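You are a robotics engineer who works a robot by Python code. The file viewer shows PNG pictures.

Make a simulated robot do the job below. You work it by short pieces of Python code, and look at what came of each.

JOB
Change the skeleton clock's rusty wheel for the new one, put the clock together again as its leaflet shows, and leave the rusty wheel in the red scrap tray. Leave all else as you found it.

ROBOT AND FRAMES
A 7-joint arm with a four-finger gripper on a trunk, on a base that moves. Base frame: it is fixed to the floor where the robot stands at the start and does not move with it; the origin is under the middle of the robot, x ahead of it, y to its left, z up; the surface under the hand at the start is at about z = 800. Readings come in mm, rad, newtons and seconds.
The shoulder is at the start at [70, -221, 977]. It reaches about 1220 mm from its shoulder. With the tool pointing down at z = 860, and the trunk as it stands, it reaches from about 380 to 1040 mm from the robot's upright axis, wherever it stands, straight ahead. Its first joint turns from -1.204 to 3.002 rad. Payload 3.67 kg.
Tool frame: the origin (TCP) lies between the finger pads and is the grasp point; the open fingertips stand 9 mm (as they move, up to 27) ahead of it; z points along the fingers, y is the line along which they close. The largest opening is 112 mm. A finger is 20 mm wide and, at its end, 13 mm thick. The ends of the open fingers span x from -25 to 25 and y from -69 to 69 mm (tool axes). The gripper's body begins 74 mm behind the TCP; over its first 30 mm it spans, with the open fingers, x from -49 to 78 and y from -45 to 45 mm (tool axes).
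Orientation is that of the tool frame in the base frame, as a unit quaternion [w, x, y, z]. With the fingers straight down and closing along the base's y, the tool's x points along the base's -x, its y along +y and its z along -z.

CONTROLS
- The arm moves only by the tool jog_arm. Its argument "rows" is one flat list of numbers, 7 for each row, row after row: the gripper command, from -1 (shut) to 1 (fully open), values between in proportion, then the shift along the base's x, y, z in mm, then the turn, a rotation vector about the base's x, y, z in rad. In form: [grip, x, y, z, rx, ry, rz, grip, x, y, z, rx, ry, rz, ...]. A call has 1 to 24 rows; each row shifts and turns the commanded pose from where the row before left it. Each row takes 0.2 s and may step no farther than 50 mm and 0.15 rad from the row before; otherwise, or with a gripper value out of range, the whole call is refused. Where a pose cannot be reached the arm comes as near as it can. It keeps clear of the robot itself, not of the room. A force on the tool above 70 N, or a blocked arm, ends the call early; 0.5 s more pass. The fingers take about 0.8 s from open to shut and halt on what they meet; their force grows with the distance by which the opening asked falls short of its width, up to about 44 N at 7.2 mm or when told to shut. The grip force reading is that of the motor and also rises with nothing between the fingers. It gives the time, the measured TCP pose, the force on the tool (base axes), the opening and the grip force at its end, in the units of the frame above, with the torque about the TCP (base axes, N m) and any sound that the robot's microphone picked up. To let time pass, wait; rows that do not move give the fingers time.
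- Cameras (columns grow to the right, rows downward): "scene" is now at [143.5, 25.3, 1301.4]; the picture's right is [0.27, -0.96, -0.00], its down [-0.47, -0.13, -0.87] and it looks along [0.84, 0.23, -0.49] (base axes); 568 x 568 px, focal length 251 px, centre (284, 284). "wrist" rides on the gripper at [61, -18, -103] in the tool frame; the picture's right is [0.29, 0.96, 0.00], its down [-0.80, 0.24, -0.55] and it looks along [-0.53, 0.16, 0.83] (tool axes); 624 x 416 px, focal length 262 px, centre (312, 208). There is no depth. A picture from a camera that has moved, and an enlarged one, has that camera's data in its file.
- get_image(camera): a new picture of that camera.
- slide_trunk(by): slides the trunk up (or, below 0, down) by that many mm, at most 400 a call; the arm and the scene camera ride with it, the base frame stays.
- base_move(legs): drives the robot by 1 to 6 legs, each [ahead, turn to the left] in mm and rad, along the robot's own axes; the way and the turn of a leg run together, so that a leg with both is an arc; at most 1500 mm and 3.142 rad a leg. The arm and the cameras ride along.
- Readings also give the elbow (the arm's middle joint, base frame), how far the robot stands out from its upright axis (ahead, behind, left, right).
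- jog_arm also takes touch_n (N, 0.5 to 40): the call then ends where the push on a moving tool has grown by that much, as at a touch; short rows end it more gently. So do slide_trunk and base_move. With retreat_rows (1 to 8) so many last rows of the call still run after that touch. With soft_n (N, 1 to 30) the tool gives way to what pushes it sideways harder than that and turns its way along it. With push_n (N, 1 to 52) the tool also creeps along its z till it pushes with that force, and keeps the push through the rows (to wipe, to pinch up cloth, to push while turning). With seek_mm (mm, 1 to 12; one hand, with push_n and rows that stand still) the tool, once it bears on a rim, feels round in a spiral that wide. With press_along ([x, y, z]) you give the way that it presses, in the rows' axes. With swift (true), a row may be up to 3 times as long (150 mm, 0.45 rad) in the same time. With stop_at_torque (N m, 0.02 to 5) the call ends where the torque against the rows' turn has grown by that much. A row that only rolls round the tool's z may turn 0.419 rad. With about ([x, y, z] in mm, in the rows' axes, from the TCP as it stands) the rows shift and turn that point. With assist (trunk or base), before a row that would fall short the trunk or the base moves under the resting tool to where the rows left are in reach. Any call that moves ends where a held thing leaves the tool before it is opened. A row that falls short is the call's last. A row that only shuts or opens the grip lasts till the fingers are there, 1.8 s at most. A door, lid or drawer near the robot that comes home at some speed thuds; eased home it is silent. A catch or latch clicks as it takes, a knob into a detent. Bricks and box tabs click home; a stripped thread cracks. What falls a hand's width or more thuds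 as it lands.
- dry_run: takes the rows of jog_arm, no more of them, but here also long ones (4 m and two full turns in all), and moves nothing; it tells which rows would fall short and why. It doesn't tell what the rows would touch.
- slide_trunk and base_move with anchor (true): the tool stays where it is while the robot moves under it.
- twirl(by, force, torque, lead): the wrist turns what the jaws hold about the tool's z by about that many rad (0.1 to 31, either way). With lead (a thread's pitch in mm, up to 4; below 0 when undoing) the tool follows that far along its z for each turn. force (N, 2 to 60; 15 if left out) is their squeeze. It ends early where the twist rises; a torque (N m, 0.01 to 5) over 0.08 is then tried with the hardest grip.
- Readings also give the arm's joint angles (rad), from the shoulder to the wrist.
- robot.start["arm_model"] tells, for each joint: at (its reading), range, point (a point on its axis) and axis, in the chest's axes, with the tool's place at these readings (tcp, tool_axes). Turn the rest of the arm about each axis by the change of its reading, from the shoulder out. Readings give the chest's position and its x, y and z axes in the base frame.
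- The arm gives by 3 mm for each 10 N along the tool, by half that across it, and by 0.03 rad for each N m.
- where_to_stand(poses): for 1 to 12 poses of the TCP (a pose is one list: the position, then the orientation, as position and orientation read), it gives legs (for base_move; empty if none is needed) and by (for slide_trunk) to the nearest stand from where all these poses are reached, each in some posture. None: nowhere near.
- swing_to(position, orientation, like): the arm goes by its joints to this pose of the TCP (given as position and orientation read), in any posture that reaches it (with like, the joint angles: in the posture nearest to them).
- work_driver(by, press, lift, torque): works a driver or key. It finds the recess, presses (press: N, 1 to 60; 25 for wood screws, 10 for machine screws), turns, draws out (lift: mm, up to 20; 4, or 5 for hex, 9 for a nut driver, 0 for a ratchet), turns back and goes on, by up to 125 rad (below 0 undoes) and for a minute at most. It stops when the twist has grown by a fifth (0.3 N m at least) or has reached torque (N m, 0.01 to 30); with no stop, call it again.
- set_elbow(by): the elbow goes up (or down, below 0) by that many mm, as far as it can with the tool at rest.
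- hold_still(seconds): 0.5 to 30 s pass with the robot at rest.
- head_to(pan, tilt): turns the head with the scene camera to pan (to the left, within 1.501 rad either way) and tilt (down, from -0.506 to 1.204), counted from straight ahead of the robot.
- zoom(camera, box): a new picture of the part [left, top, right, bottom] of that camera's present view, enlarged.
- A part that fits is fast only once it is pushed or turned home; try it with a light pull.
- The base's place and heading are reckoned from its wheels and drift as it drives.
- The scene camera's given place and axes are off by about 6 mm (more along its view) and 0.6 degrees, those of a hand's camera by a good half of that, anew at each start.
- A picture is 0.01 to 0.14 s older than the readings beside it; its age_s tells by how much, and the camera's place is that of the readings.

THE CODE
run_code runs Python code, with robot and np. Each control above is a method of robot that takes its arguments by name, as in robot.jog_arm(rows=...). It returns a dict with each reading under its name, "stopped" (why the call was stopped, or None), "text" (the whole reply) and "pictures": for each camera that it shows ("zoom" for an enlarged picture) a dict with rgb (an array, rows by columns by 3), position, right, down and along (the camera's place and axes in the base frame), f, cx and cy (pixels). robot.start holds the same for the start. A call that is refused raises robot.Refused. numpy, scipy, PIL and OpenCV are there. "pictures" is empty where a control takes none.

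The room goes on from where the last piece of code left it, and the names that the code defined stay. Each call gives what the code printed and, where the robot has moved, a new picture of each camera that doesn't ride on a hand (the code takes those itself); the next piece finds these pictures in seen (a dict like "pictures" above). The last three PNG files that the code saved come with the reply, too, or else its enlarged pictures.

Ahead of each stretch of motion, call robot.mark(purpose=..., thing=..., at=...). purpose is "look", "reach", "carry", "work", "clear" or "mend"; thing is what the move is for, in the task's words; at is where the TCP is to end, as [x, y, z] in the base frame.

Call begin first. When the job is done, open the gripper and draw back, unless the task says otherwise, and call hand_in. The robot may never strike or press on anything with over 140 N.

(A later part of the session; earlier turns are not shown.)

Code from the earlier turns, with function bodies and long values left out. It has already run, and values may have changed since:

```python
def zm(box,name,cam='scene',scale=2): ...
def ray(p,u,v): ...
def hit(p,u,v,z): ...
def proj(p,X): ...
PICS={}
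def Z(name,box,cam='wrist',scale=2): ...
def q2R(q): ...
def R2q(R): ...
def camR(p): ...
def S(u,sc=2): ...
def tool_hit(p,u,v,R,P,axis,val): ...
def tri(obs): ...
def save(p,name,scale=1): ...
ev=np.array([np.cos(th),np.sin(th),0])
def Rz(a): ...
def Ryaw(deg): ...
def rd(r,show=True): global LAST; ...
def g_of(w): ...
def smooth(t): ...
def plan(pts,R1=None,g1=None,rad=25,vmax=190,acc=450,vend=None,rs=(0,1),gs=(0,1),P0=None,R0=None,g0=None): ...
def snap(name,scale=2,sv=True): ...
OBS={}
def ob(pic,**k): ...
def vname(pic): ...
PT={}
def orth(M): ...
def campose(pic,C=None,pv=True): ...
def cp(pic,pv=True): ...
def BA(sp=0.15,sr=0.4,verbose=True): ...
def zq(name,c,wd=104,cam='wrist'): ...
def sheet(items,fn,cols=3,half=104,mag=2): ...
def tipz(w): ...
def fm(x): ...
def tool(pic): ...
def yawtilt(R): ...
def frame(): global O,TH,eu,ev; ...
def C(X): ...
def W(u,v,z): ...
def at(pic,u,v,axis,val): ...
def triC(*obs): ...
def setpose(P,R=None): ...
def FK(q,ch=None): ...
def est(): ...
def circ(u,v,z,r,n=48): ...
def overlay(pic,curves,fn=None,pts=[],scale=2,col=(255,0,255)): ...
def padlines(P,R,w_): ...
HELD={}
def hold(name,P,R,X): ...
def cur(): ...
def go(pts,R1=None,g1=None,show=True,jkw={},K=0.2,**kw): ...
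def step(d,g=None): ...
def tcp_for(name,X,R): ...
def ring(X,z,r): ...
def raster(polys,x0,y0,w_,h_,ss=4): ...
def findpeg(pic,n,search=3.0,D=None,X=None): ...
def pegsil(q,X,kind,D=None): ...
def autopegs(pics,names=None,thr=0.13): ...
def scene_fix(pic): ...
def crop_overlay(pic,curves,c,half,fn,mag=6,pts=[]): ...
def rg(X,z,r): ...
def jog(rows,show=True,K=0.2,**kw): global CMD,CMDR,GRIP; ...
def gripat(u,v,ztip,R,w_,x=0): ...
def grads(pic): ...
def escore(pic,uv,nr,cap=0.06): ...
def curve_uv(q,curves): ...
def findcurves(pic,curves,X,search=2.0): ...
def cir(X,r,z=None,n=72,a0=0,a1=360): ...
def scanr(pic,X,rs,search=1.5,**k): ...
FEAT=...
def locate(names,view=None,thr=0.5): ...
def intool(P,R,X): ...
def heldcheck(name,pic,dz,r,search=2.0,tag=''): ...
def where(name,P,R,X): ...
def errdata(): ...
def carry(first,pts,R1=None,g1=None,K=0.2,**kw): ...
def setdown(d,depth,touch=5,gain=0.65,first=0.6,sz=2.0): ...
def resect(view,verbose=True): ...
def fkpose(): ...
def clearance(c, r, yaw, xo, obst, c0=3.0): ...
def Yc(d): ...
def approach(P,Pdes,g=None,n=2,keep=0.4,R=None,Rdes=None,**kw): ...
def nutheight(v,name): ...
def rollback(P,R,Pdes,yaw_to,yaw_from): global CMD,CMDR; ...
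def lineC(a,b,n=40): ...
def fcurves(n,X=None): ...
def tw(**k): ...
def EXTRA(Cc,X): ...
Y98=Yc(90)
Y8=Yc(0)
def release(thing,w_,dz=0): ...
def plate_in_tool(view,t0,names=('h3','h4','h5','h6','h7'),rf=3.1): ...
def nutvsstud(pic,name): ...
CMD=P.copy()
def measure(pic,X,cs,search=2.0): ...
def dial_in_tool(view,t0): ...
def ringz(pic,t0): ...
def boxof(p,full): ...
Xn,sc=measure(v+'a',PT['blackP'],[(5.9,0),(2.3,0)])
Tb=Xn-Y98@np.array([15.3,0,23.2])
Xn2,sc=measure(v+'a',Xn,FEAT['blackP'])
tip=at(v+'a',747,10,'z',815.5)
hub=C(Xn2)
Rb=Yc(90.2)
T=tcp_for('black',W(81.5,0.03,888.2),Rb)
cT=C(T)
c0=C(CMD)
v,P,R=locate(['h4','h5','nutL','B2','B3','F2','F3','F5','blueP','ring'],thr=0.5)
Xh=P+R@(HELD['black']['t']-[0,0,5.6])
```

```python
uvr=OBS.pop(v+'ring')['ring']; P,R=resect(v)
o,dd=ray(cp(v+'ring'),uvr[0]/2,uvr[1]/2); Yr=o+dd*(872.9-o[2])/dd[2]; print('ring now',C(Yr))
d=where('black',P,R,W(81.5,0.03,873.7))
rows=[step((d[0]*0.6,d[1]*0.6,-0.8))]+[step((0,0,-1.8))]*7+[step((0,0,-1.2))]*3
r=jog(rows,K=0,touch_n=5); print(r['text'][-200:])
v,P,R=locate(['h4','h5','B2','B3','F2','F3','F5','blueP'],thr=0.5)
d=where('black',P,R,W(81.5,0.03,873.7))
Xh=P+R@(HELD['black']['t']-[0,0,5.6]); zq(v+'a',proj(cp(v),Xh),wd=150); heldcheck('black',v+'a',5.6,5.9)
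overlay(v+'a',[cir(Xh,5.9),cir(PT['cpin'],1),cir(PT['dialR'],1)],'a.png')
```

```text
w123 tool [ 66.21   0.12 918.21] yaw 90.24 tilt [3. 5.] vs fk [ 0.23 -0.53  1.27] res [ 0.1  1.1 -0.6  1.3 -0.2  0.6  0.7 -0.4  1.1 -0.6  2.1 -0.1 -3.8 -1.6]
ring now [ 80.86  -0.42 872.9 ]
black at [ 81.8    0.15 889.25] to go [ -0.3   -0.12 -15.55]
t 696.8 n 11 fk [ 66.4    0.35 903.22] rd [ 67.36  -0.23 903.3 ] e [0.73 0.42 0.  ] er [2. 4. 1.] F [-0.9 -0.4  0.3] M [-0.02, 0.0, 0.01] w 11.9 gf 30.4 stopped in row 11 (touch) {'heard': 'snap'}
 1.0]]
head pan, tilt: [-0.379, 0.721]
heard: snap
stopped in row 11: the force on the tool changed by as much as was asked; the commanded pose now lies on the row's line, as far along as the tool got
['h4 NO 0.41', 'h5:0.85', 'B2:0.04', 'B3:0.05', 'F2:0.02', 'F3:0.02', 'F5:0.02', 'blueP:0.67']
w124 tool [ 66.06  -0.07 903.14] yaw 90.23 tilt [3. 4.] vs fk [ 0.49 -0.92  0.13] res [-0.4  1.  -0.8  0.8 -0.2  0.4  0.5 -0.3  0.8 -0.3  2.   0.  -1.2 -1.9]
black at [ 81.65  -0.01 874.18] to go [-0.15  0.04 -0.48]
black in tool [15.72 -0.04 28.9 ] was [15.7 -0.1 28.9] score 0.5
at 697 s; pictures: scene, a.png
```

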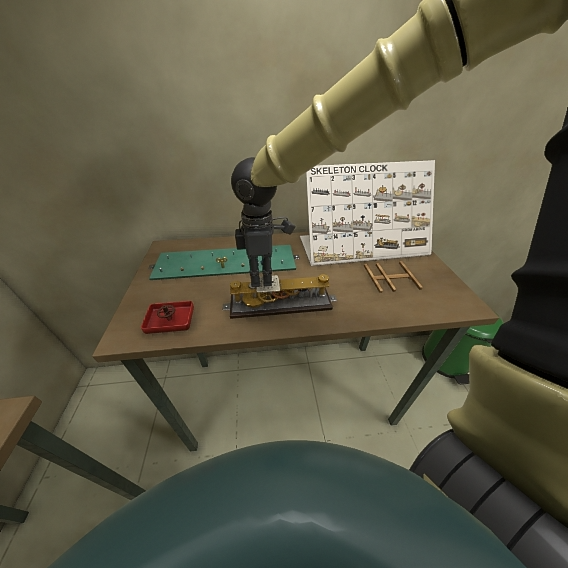

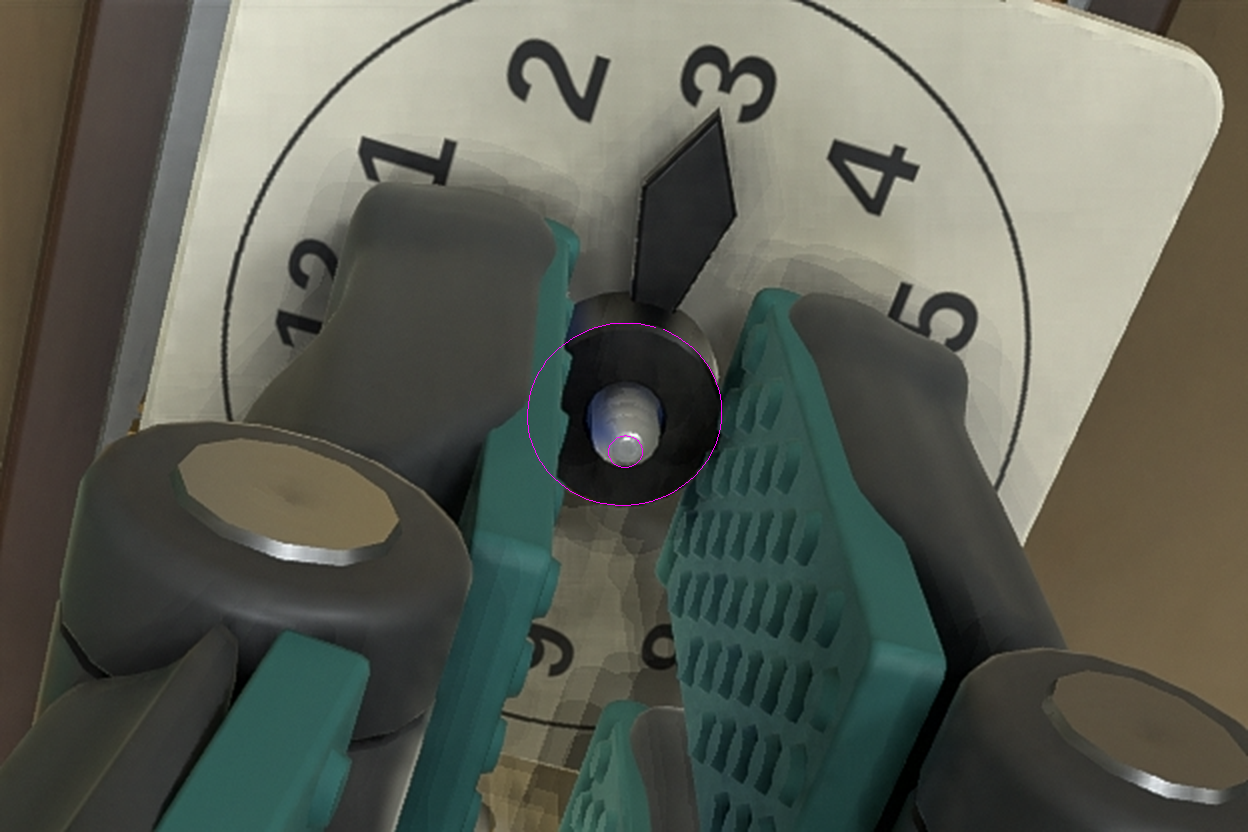

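```python
robot.mark(purpose='work',thing='black hour hand',at=list(map(float,CMD)))
z0c=CMD[2]
r=jog([step((0,0,0.35))]*8,K=0,touch_n=1.8); print(r['text'][-260:]); print(CMD[2]-z0c)
v,P,R=locate(['h5','B2','B3','F2','F3','F5','blueP'],thr=0.5)
d=where('black',P,R,W(81.5,0.03,873.7))
Xh=P+R@(HELD['black']['t']-[0,0,5.6]); zq(v+'a',proj(cp(v),Xh),wd=150); heldcheck('black',v+'a',5.6,5.9)
overlay(v+'a',[cir(Xh,5.9),cir(PT['cpin'],1),cir(PT['dialR'],1)],'a.png')
```

```text
t 697.6 n 8 fk [ 66.83   0.44 903.02] rd [ 67.36  -0.23 903.3 ] e [1.15 0.5  0.  ] er [ 1.  4. -0.] F [-1.7 -1.3  2. ] M [0.01, 0.02, -0.02] w 11.9 gf 30.3 stopped in row 2 (touch) 
s: [[0.916, 0.4011, -0.0001], [-0.4011, 0.916, 0.0002], [0.0002, -0.0002, 1.0]]
head pan, tilt: [-0.379, 0.721]
stopped in row 2: the force on the tool changed by as much as was asked; the commanded pose now lies on the row's line, as far along as the tool got
-0.20493674347017077
['h5:0.84', 'B2:0.04', 'B3:0.05', 'F2:0.02', 'F3:0.02', 'F5:0.02', 'blueP:0.67']
w125 tool [ 66.06  -0.06 903.2 ] yaw 90.22 tilt [3. 5.] vs fk [-0.36 -1.08  0.59] res [-0.5  0.9 -0.6  1.   0.   0.5  0.2 -0.2  0.7 -0.4  1.9  0.  -1.2 -1.8]
black at [ 81.64  -0.01 874.23] to go [-0.14  0.04 -0.53]
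black in tool [15.72 -0.04 28.9 ] was [15.7 -0.1 28.9] score 0.5
at 698 s; pictures: scene, a.png
```

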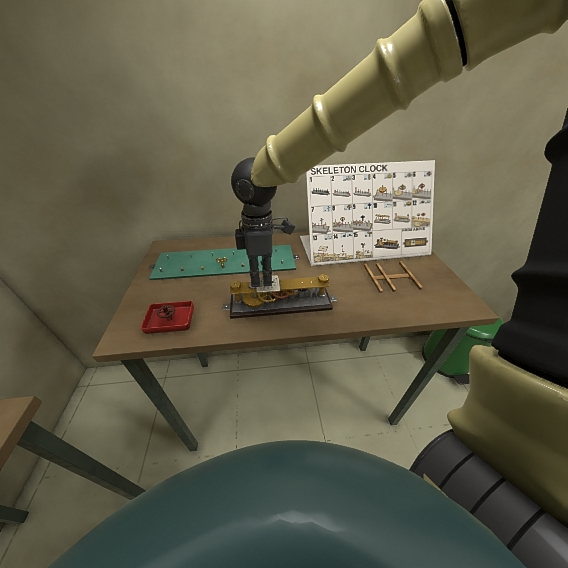

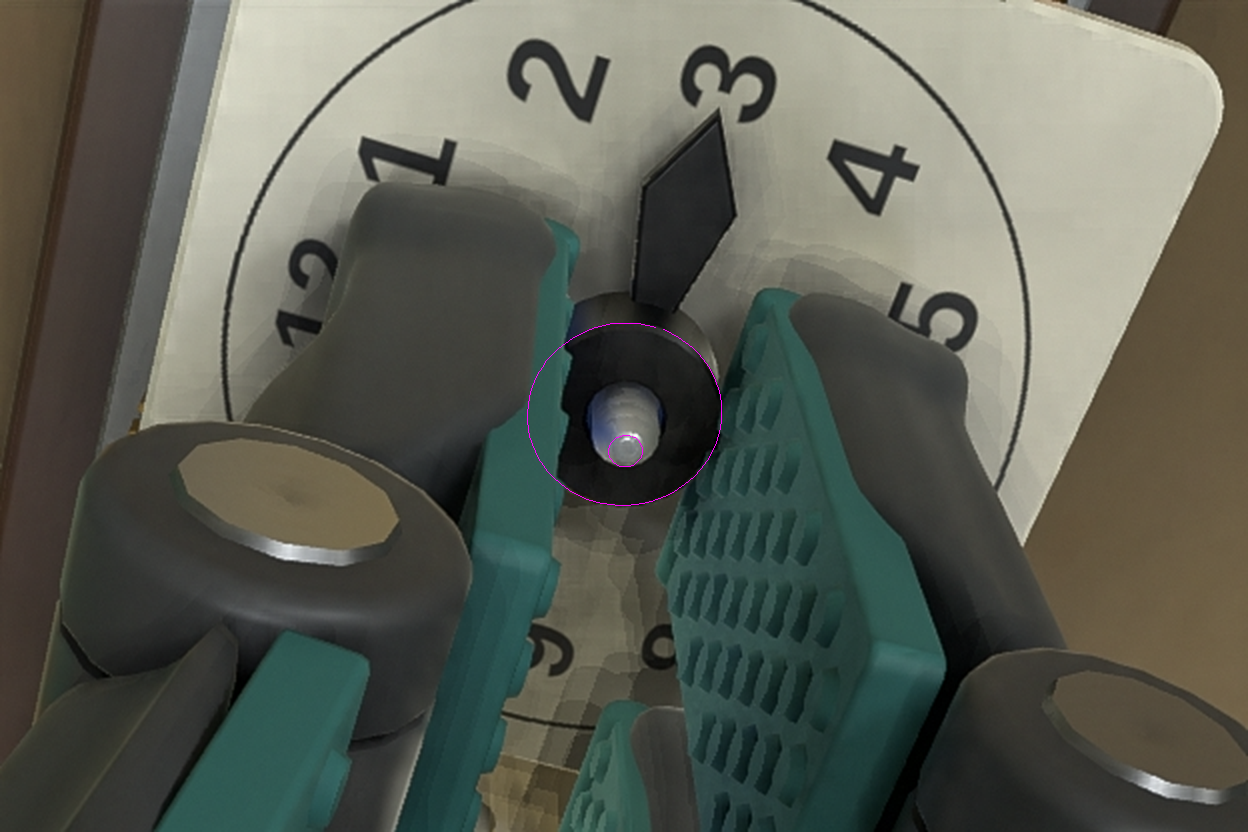

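```python
r=jog([step((0,0,0.7)),step((0,0,0.7))]+[step((0,0,0))]*3,K=0); print(r['text'][-160:], r.get('mean force'))
v,P,R=locate(['h5','B2','B3','F2','F3','F5','blueP'],thr=0.5)
d=where('black',P,R,W(81.5,0.03,873.7))
```

```text
t 698.6 n 5 fk [ 66.44   0.58 903.3 ] rd [ 67.46  -0.25 903.4 ] e [ 0.77  0.64 -1.12] er [6. 4. 0.] F [-1.7 -1.4 -2.2] M [0.05, 0.02, 0.0] w 11.9 gf 29.3  
.0]
chest position: [61.5, 12.2, 980.9]
chest axes: [[0.9161, 0.401, -0.0002], [-0.401, 0.9161, 0.0003], [0.0003, -0.0002, 1.0]]
head pan, tilt: [-0.379, 0.721] [-1.62, 1.43, -2.16]
['h5:0.85', 'B2:0.04', 'B3:0.05', 'F2:0.02', 'F3:0.02', 'F5:0.02', 'blueP:0.68']
w126 tool [ 66.1   -0.01 903.29] yaw 90.2 tilt [5. 6.] vs fk [ 0.55 -1.33  0.23] res [-0.5  0.9 -0.5  0.9 -0.   0.3  0.3 -0.1  0.8 -0.4  1.8  0.  -1.2 -1.8]
black at [ 81.63   0.01 874.3 ] to go [-0.13  0.02 -0.6 ]
at 699 s; pictures: scene, 1232_zoom.png, 1233_zoom.png, 1234_zoom.png
```

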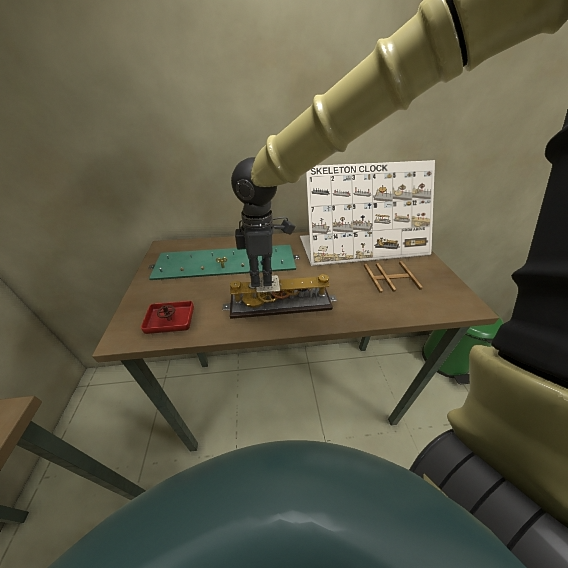

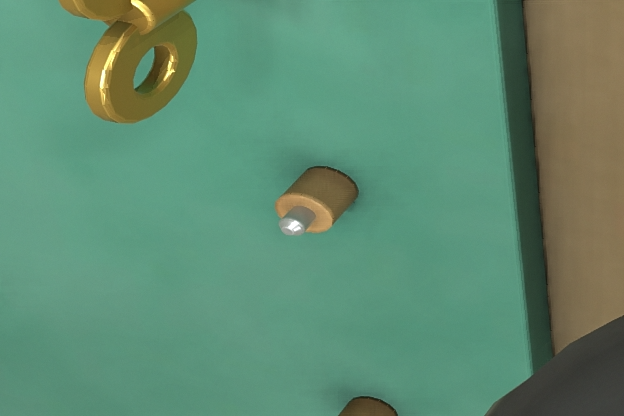

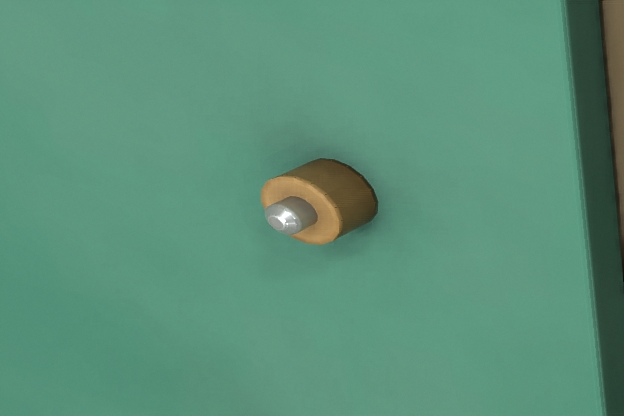

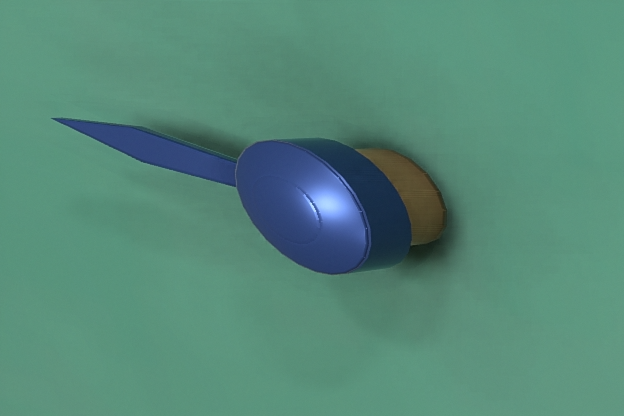

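```python
r=release('black hour hand',21,dz=-0.7)
v,P,R=locate(['h5','B2','B3','F2','F3','F5','blueP'],thr=0.5)
zq(v+'a',proj(cp(v),PT['cpin']),wd=150); save(PICS[v+'a'],'b.png',2)
Tb=PT['blueP']-Y8@np.array([15.8,0,22.4]); c0=C(CMD); cT=C(Tb); print(cT)
rows=[step((0,0,4)),step((0,0,9))]+plan([W(c0[0],c0[1],934),W(cT[0],cT[1],915),Tb+[0,0,11]],Y8,g_of(21),rad=[14,32],P0=CMD+[0,0,13],rs=(0.08,0.8),vend=200)
robot.mark(purpose='reach',thing='blue minute hand',at=list(map(float,Tb)))
r=jog(rows)
v,P,R=locate(['F3','F5','F7','B4','B5','B6','blueP','matFR','matBR'],thr=0.5)
zq(v+'a',proj(cp(v),PT['blueP']),wd=130)
Xn,sc=measure(v+'a',PT['blueP'],FEAT['blueP']); print(sc,C(Xn),intool(P,R,Xn))
overlay(v+'a',[cir(Xn,5.9)]+padlines(P,R,21),'a.png')
```

```text
t 699.3 n 1 fk [ 65.94   1.49 903.57] rd [ 65.62   0.94 903.2 ] e [ 0.27  1.55 -0.14] er [ 3. -1. -0.] F [ 0.1 -0.1 -0.8] M [0.03, -0.01, 0.01] w 20.9 gf 0.1  
['h5:0.87', 'B2:0.04', 'B3:0.06', 'F2:0.02', 'F3:0.02', 'F5:0.02', 'blueP:0.67']
w127 tool [ 66.84   0.44 903.95] yaw 90.15 tilt [3. 1.] vs fk [ 0.45 -1.51  0.13] res [-0.2  0.7 -0.6  0.9  0.1  0.1  0.3 -0.1  0.8 -0.2  1.8  0.  -1.2 -2. ]
[ 72.82 186.2  842.4 ]
t 703.8 n 21 fk [ 72.91 187.34 852.21] rd [ 72.97 186.43 851.1 ] e [ 0.09  1.15 -1.19] er [ 1. -4.  3.] F [-0.6  0.2  0.2] M [0.05, 0.01, 0.02] w 20.9 gf 0.0  
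['F3:0.03', 'F5:0.01', 'F7 NO 0.18', 'B4 NO None', 'B5 NO 0.24', 'B6 NO None', 'blueP:0.71', 'matFR:0.71', 'matBR:0.72']
w128 tool [ 73.68 186.78 851.59] yaw 0.15 tilt [ 4. -0.] vs fk [ 0.7  -1.4  -1.59] res [ 0.2 -0.5  0.8  0.7 -3.   1.1  0.  -0.3  0.6 -1.6]
0.667603904199719 [ 72.68 169.87 820.  ] [16.93  0.93 31.57]
at 704 s; pictures: scene, b.png, a.png
```

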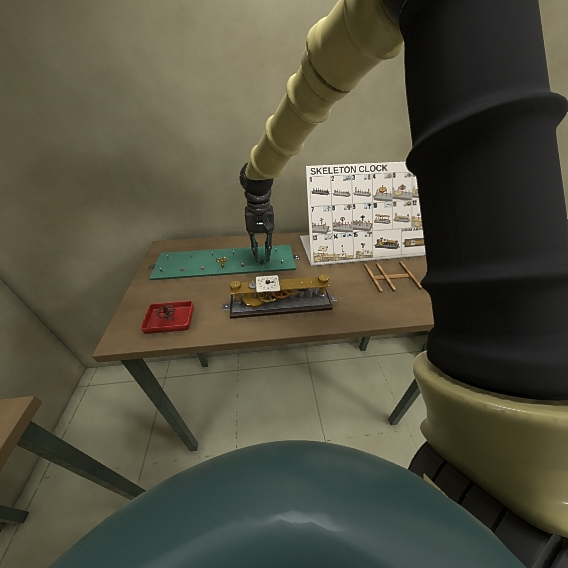

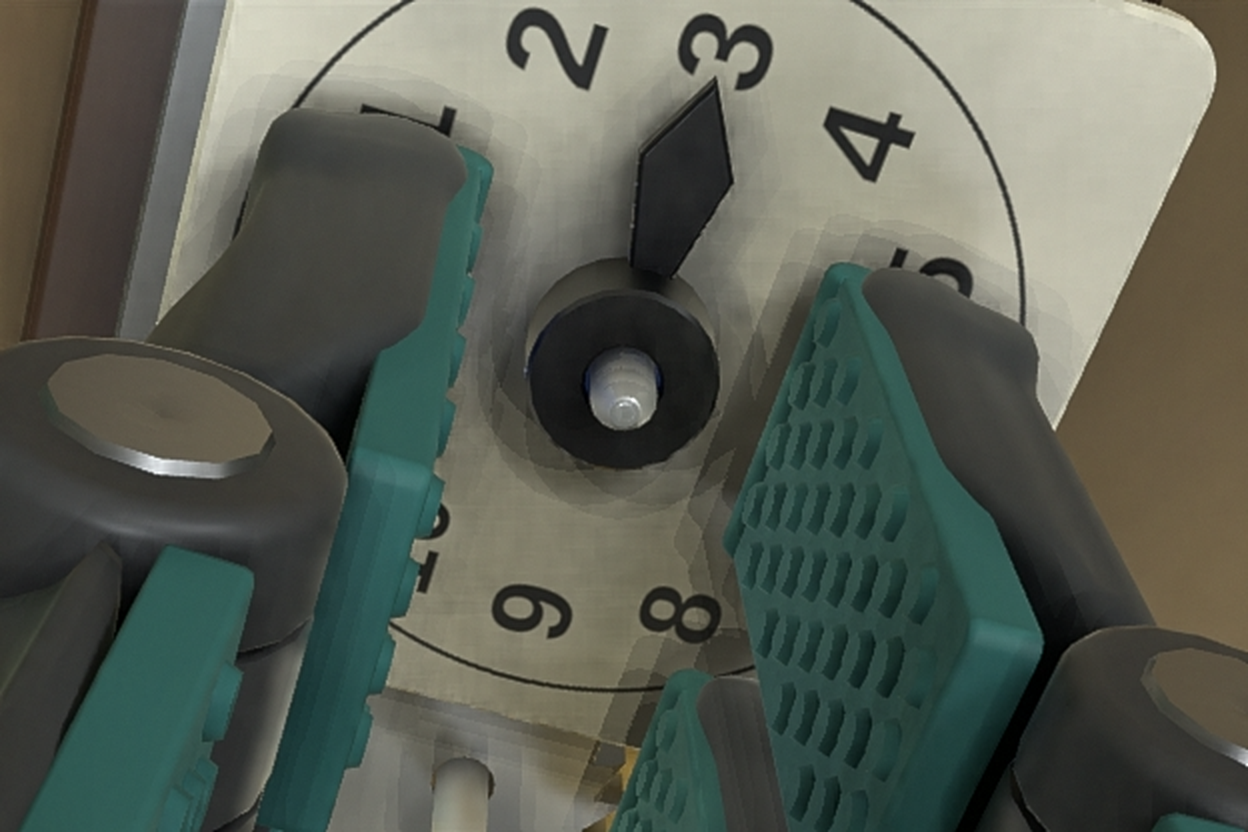

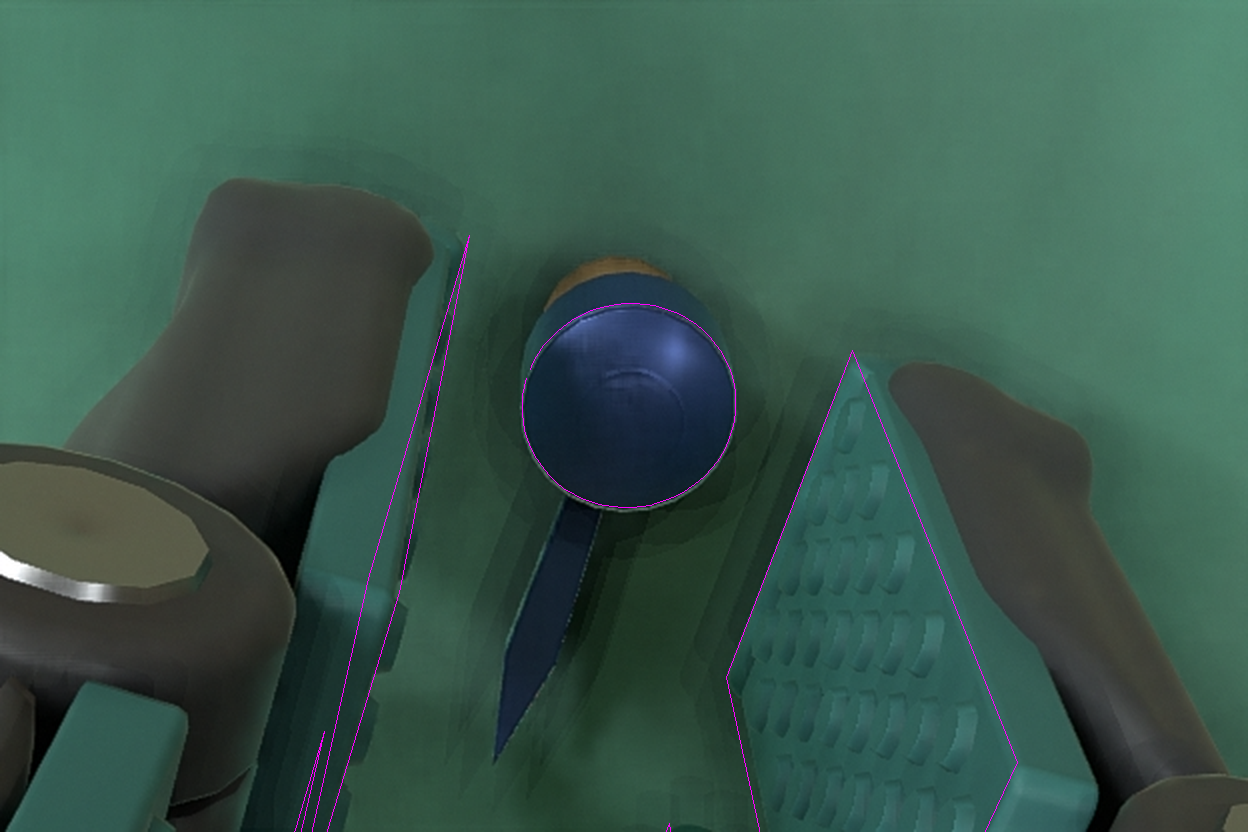

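```python
PT['blueP']=Xn.copy()
Tb=Xn-Y8@np.array([15.8,0,22.4])
r=approach(P,Tb,g_of(20.5),n=3,keep=0.5,R=R,Rdes=Y8)
v,P,R=locate(['F3','F5','blueP','matFR','matBR'],thr=0.5)
zq(v+'a',proj(cp(v),Xn),wd=130)
Xn2,sc=measure(v+'a',Xn,FEAT['blueP']); print(sc,C(Xn2),intool(P,R,Xn2))
overlay(v+'a',[cir(Xn2,5.9)]+padlines(P,R,20.5),'a.png')
```

```text
t 704.7 n 3 fk [ 71.55 186.   842.24] rd [ 71.53 184.93 842.1 ] e [-0.71  0.5  -0.95] er [ 4. -3.  5.] F [-0.5  0.1 -0.1] M [0.01, 0.02, -0.01] w 20.9 gf 0.1  
['F3:0.03', 'F5:0.01', 'blueP:0.72', 'matFR:0.7', 'matBR:0.72']
w129 tool [ 71.58 185.37 841.57] yaw 0.15 tilt [ 3. -0.] vs fk [-0.13 -1.62 -0.67] res [ 0.1 -0.   0.4  1.3 -0.7 -1.1 -0.4  0.6  0.6 -1.2]
0.703185854760646 [ 72.62 170.13 820.  ] [15.26 -1.07 21.56]
at 705 s; pictures: scene, a.png
```

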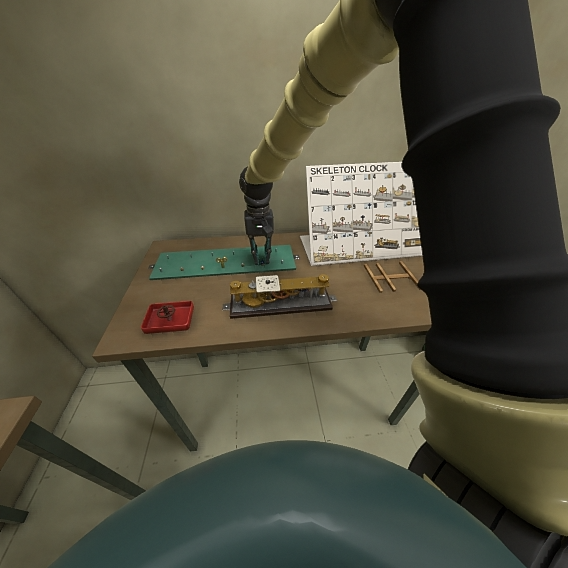

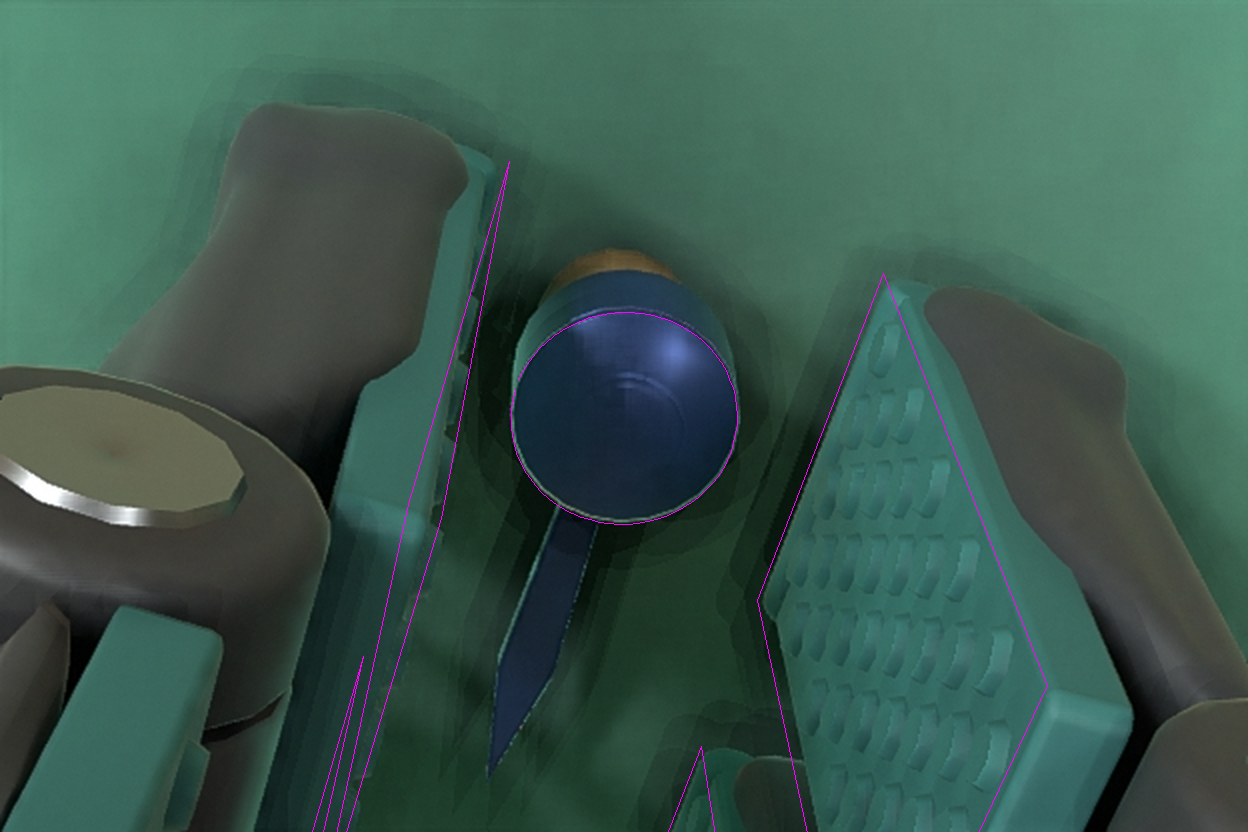

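```python
r=jog([step((0.7,0.2,0.7),g_of(17)),step((0,0,0),g_of(5))],K=0)
v,P,R=locate(['F3','F5','matFR','matBR'],thr=0.5)
zq(v+'a',proj(cp(v),Xn),wd=110)
Xn2,sc=measure(v+'a',Xn,FEAT['blueP']); print(sc,C(Xn2),intool(P,R,Xn2))
overlay(v+'a',[cir(Xn2,5.9),cir(Xn2,5.9,813.6)]+padlines(P,R,12),'a.png')
save(PICS['w10a'],'b.png',2)
```

```text
t 705.7 n 2 fk [ 72.83 186.44 842.97] rd [ 73.04 186.22 842.8 ] e [-0.13  0.74 -0.92] er [-2. -0.  4.] F [ 0.4 -0.3 -0.1] M [0.01, 0.01, 0.01] w 12.1 gf 30.4  
['F3:0.03', 'F5:0.01', 'matFR:0.7', 'matBR:0.72']
w130 tool [ 72.82 185.75 842.5 ] yaw 0.12 tilt [-4.  1.] vs fk [ 0.08 -0.83 -0.5 ] res [ 0.2 -0.4 -0.   0.7 -0.2  0.3  0.1 -1.1]
0.48176615708079 [ 73.26 170.15 820.  ] [15.57 -0.31 22.53]
at 706 s; pictures: scene, a.png, b.png
```

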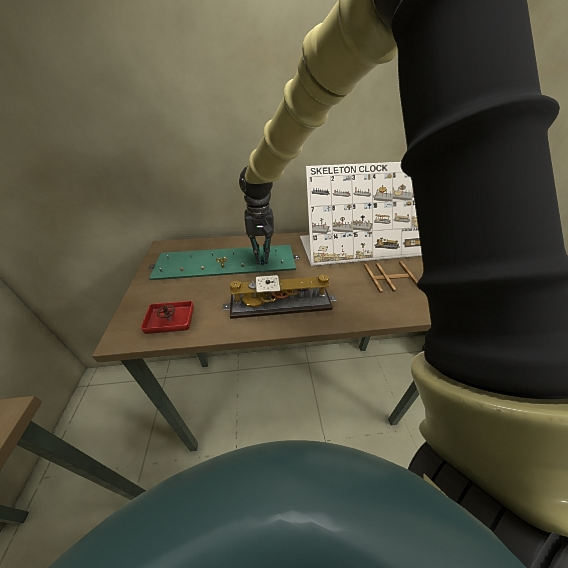

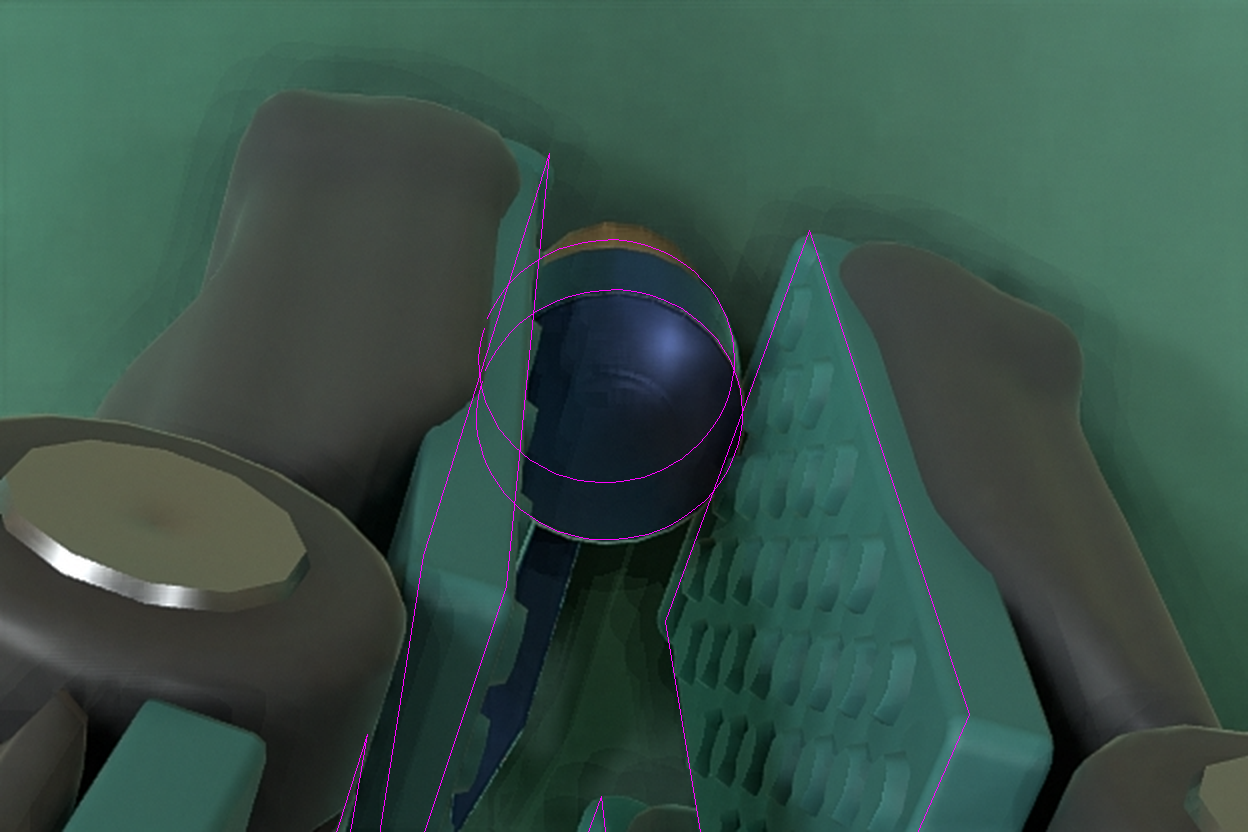

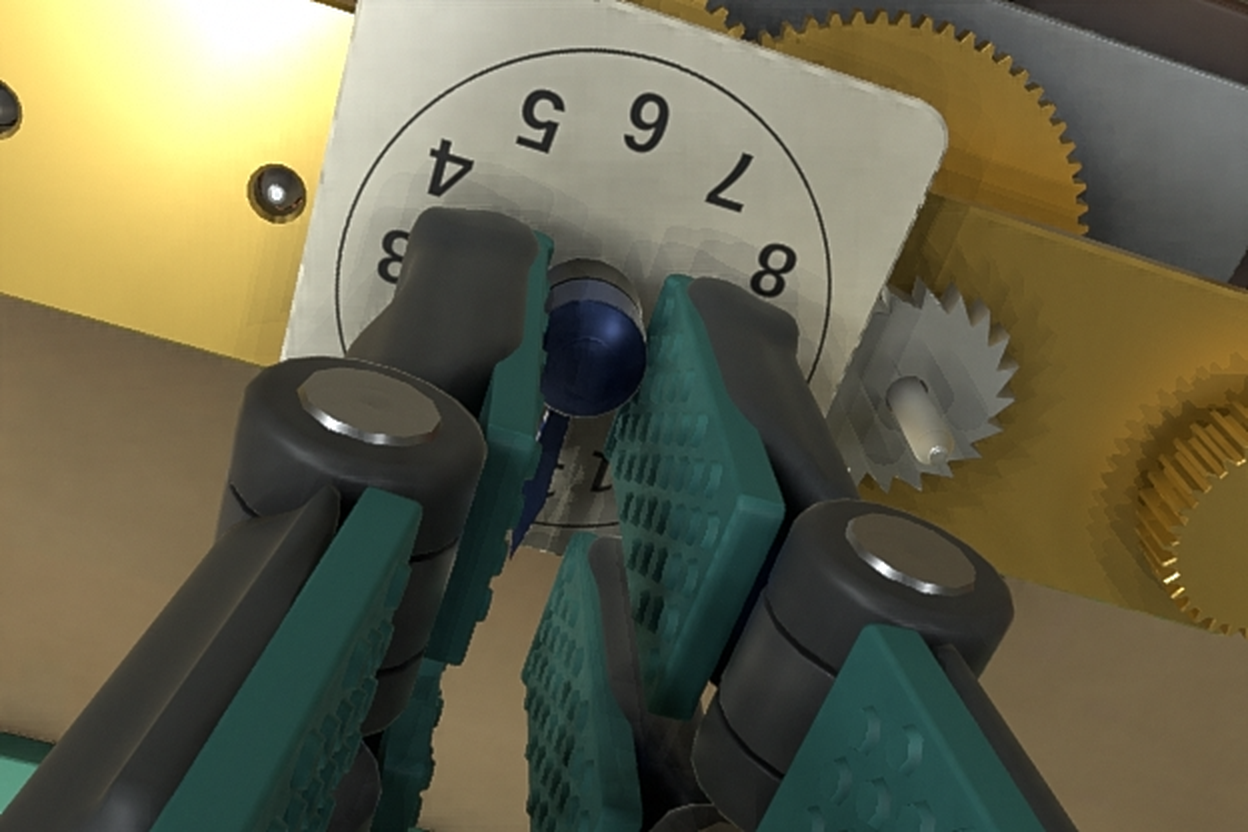

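```python
HELD['blue']=dict(t=np.array([15.5,-0.12,28.9]),P=P.copy(),R=R.copy()); Rb=Yc(0)
T=tcp_for('blue',W(81.5,0.03,888.3),Rb); cT=C(T); c0=C(CMD)
robot.mark(purpose='carry',thing='blue minute hand',at=list(map(float,tcp_for('blue',W(81.5,0.03,879.7),Rb))))
r=carry([2,5,9],[W(c0[0],c0[1],918),W(cT[0],cT[1],938),T],Rb,rad=[30,14],vend=150)
v,P,R=locate(['h4','h5','h6','h7','nutL','nutR','F2','F3','F5','F6','F7','stFL','stFR'],thr=0.55)
d=where('blue',P,R,W(81.5,0.03,879.7))
Xh=P+R@(HELD['blue']['t']-[0,0,6.4]); zq(v+'a',proj(cp(v),Xh-[0,0,5]),wd=170); heldcheck('blue',v+'a',6.4,5.9)
overlay(v+'a',[cir(Xh,5.9),cir(PT['cpin'],1),cir(PT['kpin'],1),cir(PT['cpin'],5.9,879.3),[Xh-[0,0,4.4],Xh-[0,0,4.4]+26*ev]],'a.png')
Z('s131a',[245,258,290,303],'scene',2)
```

```text
t 709.5 n 17 fk [ 81.92  17.42 916.24] rd [ 82.97  16.72 915.5 ] e [ 0.54  1.89 -0.96] er [-6.  1.  2.] F [0.1 0.5 0.1] M [-0.01, 0.0, -0.03] w 12.1 gf 30.0  
['h4:0.87', 'h5:0.86', 'h6:0.72', 'h7:0.69', 'nutL:0.59', 'nutR:0.59', 'F2:0.02', 'F3 NO None', 'F5 NO None', 'F6 NO 0.4', 'F7 NO None', 'stFL:0.82']
w131 tool [ 81.41  16.23 916.48] yaw 0.11 tilt [-5.  3.] vs fk [ 0.41 -1.81 -0.35] res [ 0.  -0.3  0.1  0.  -0.4 -0.2  0.1 -0.5  0.3  0.1  0.  -0.1  0.7 -1.  -0.4  1.8]
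blue at [ 81.69   0.61 887.65] to go [-0.19 -0.58 -7.95]
blue in tool [15.54 -0.37 28.9 ] was [15.5  -0.12 28.9 ] score 0.55
at 710 s; pictures: scene, a.png, s131a.png
```

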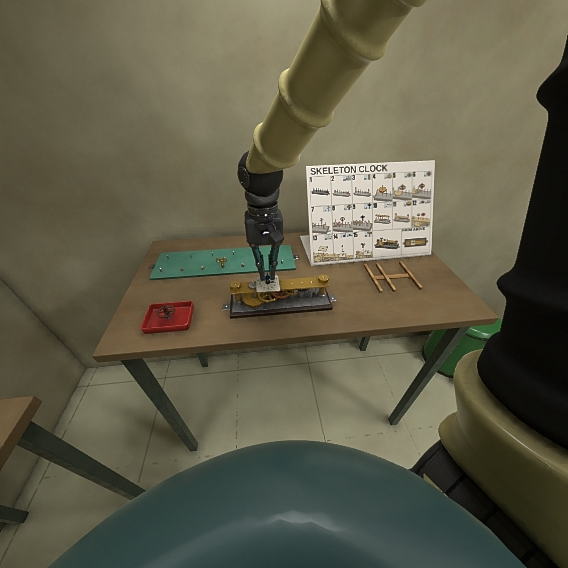

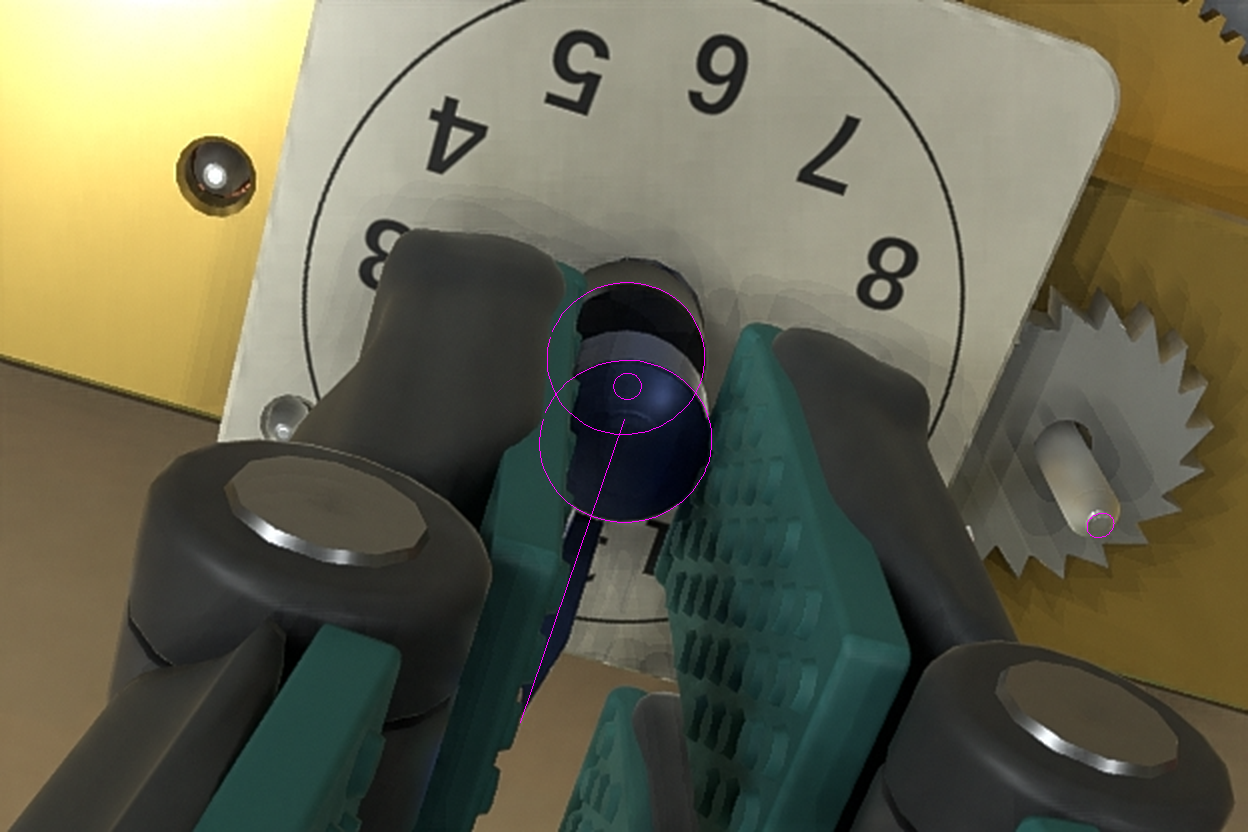

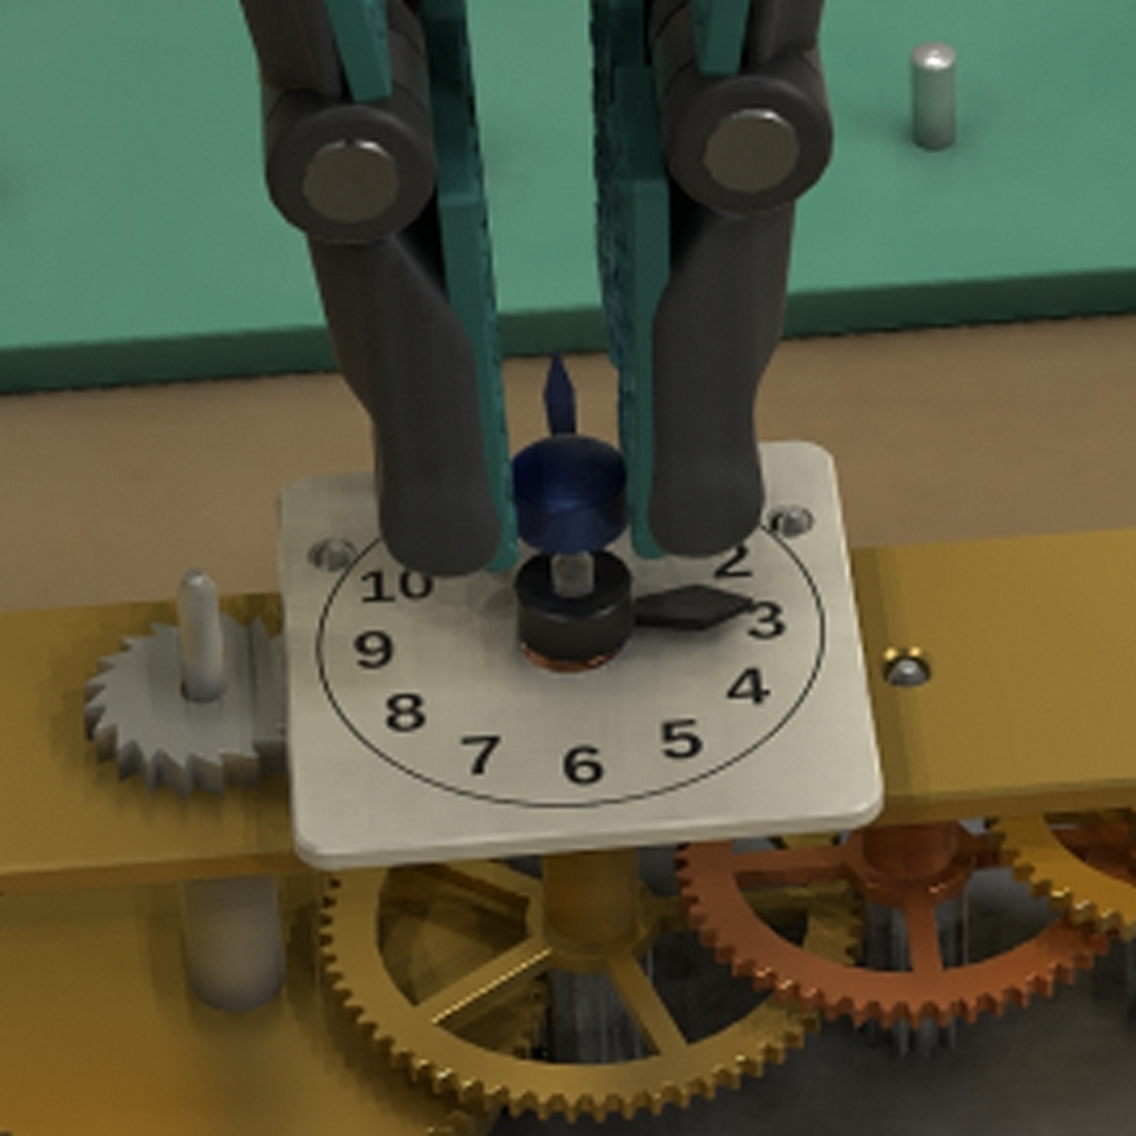

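```python
rows=[step((-0.2,-0.45,-0.8))]+[step((0,0,-1.5))]*4+[step((0,0,-1.0))]*5
r=jog(rows,K=0,touch_n=6); print(r['text'][-200:])
v,P,R=locate(['h4','h5','h6','h7','nutL','nutR','F2','stFL'],thr=0.55)
d=where('blue',P,R,W(81.5,0.03,879.7))
Xh=P+R@(HELD['blue']['t']-[0,0,6.4]); zq(v+'a',proj(cp(v),Xh-[0,0,5]),wd=170); heldcheck('blue',v+'a',6.4,5.9)
overlay(v+'a',[cir(PT['blue'],5.9),cir(PT['kpin'],1)],'a.png')
Z('s132a',[245,258,290,303],'scene',2)
```

```text
t 711.9 n 10 fk [ 82.11  15.71 909.21] rd [ 82.52  15.07 909.  ] e [0.82 0.26 0.  ] er [3. 3. 2.] F [-1. -0.  0.] M [-0.06, -0.02, 0.0] w 12.1 gf 30.0 stopped in row 9 (touch) {'heard': 'snap'}
, 1.0]]
head pan, tilt: [-0.379, 0.721]
heard: snap
stopped in row 9: the force on the tool changed by as much as was asked; the commanded pose now lies on the row's line, as far along as the tool got
['h4:0.85', 'h5:0.83', 'h6:0.71', 'h7:0.66', 'nutL:0.6', 'nutR:0.57', 'F2:0.02', 'stFL:0.82']
w132 tool [ 81.55  15.26 909.43] yaw 0.11 tilt [3. 3.] vs fk [-0.28 -1.02  0.14] res [-0.  -0.3  0.1  0.1 -0.2 -0.1  0.2 -0.4  0.6  0.3 -0.3 -0.2  0.8 -0.9 -0.8  2.1]
blue at [ 81.6   -0.32 880.57] to go [-0.1   0.35 -0.87]
blue in tool [15.6  -0.17 28.9 ] was [15.5  -0.12 28.9 ] score 0.54
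at 712 s; pictures: scene, a.png, s132a.png
```

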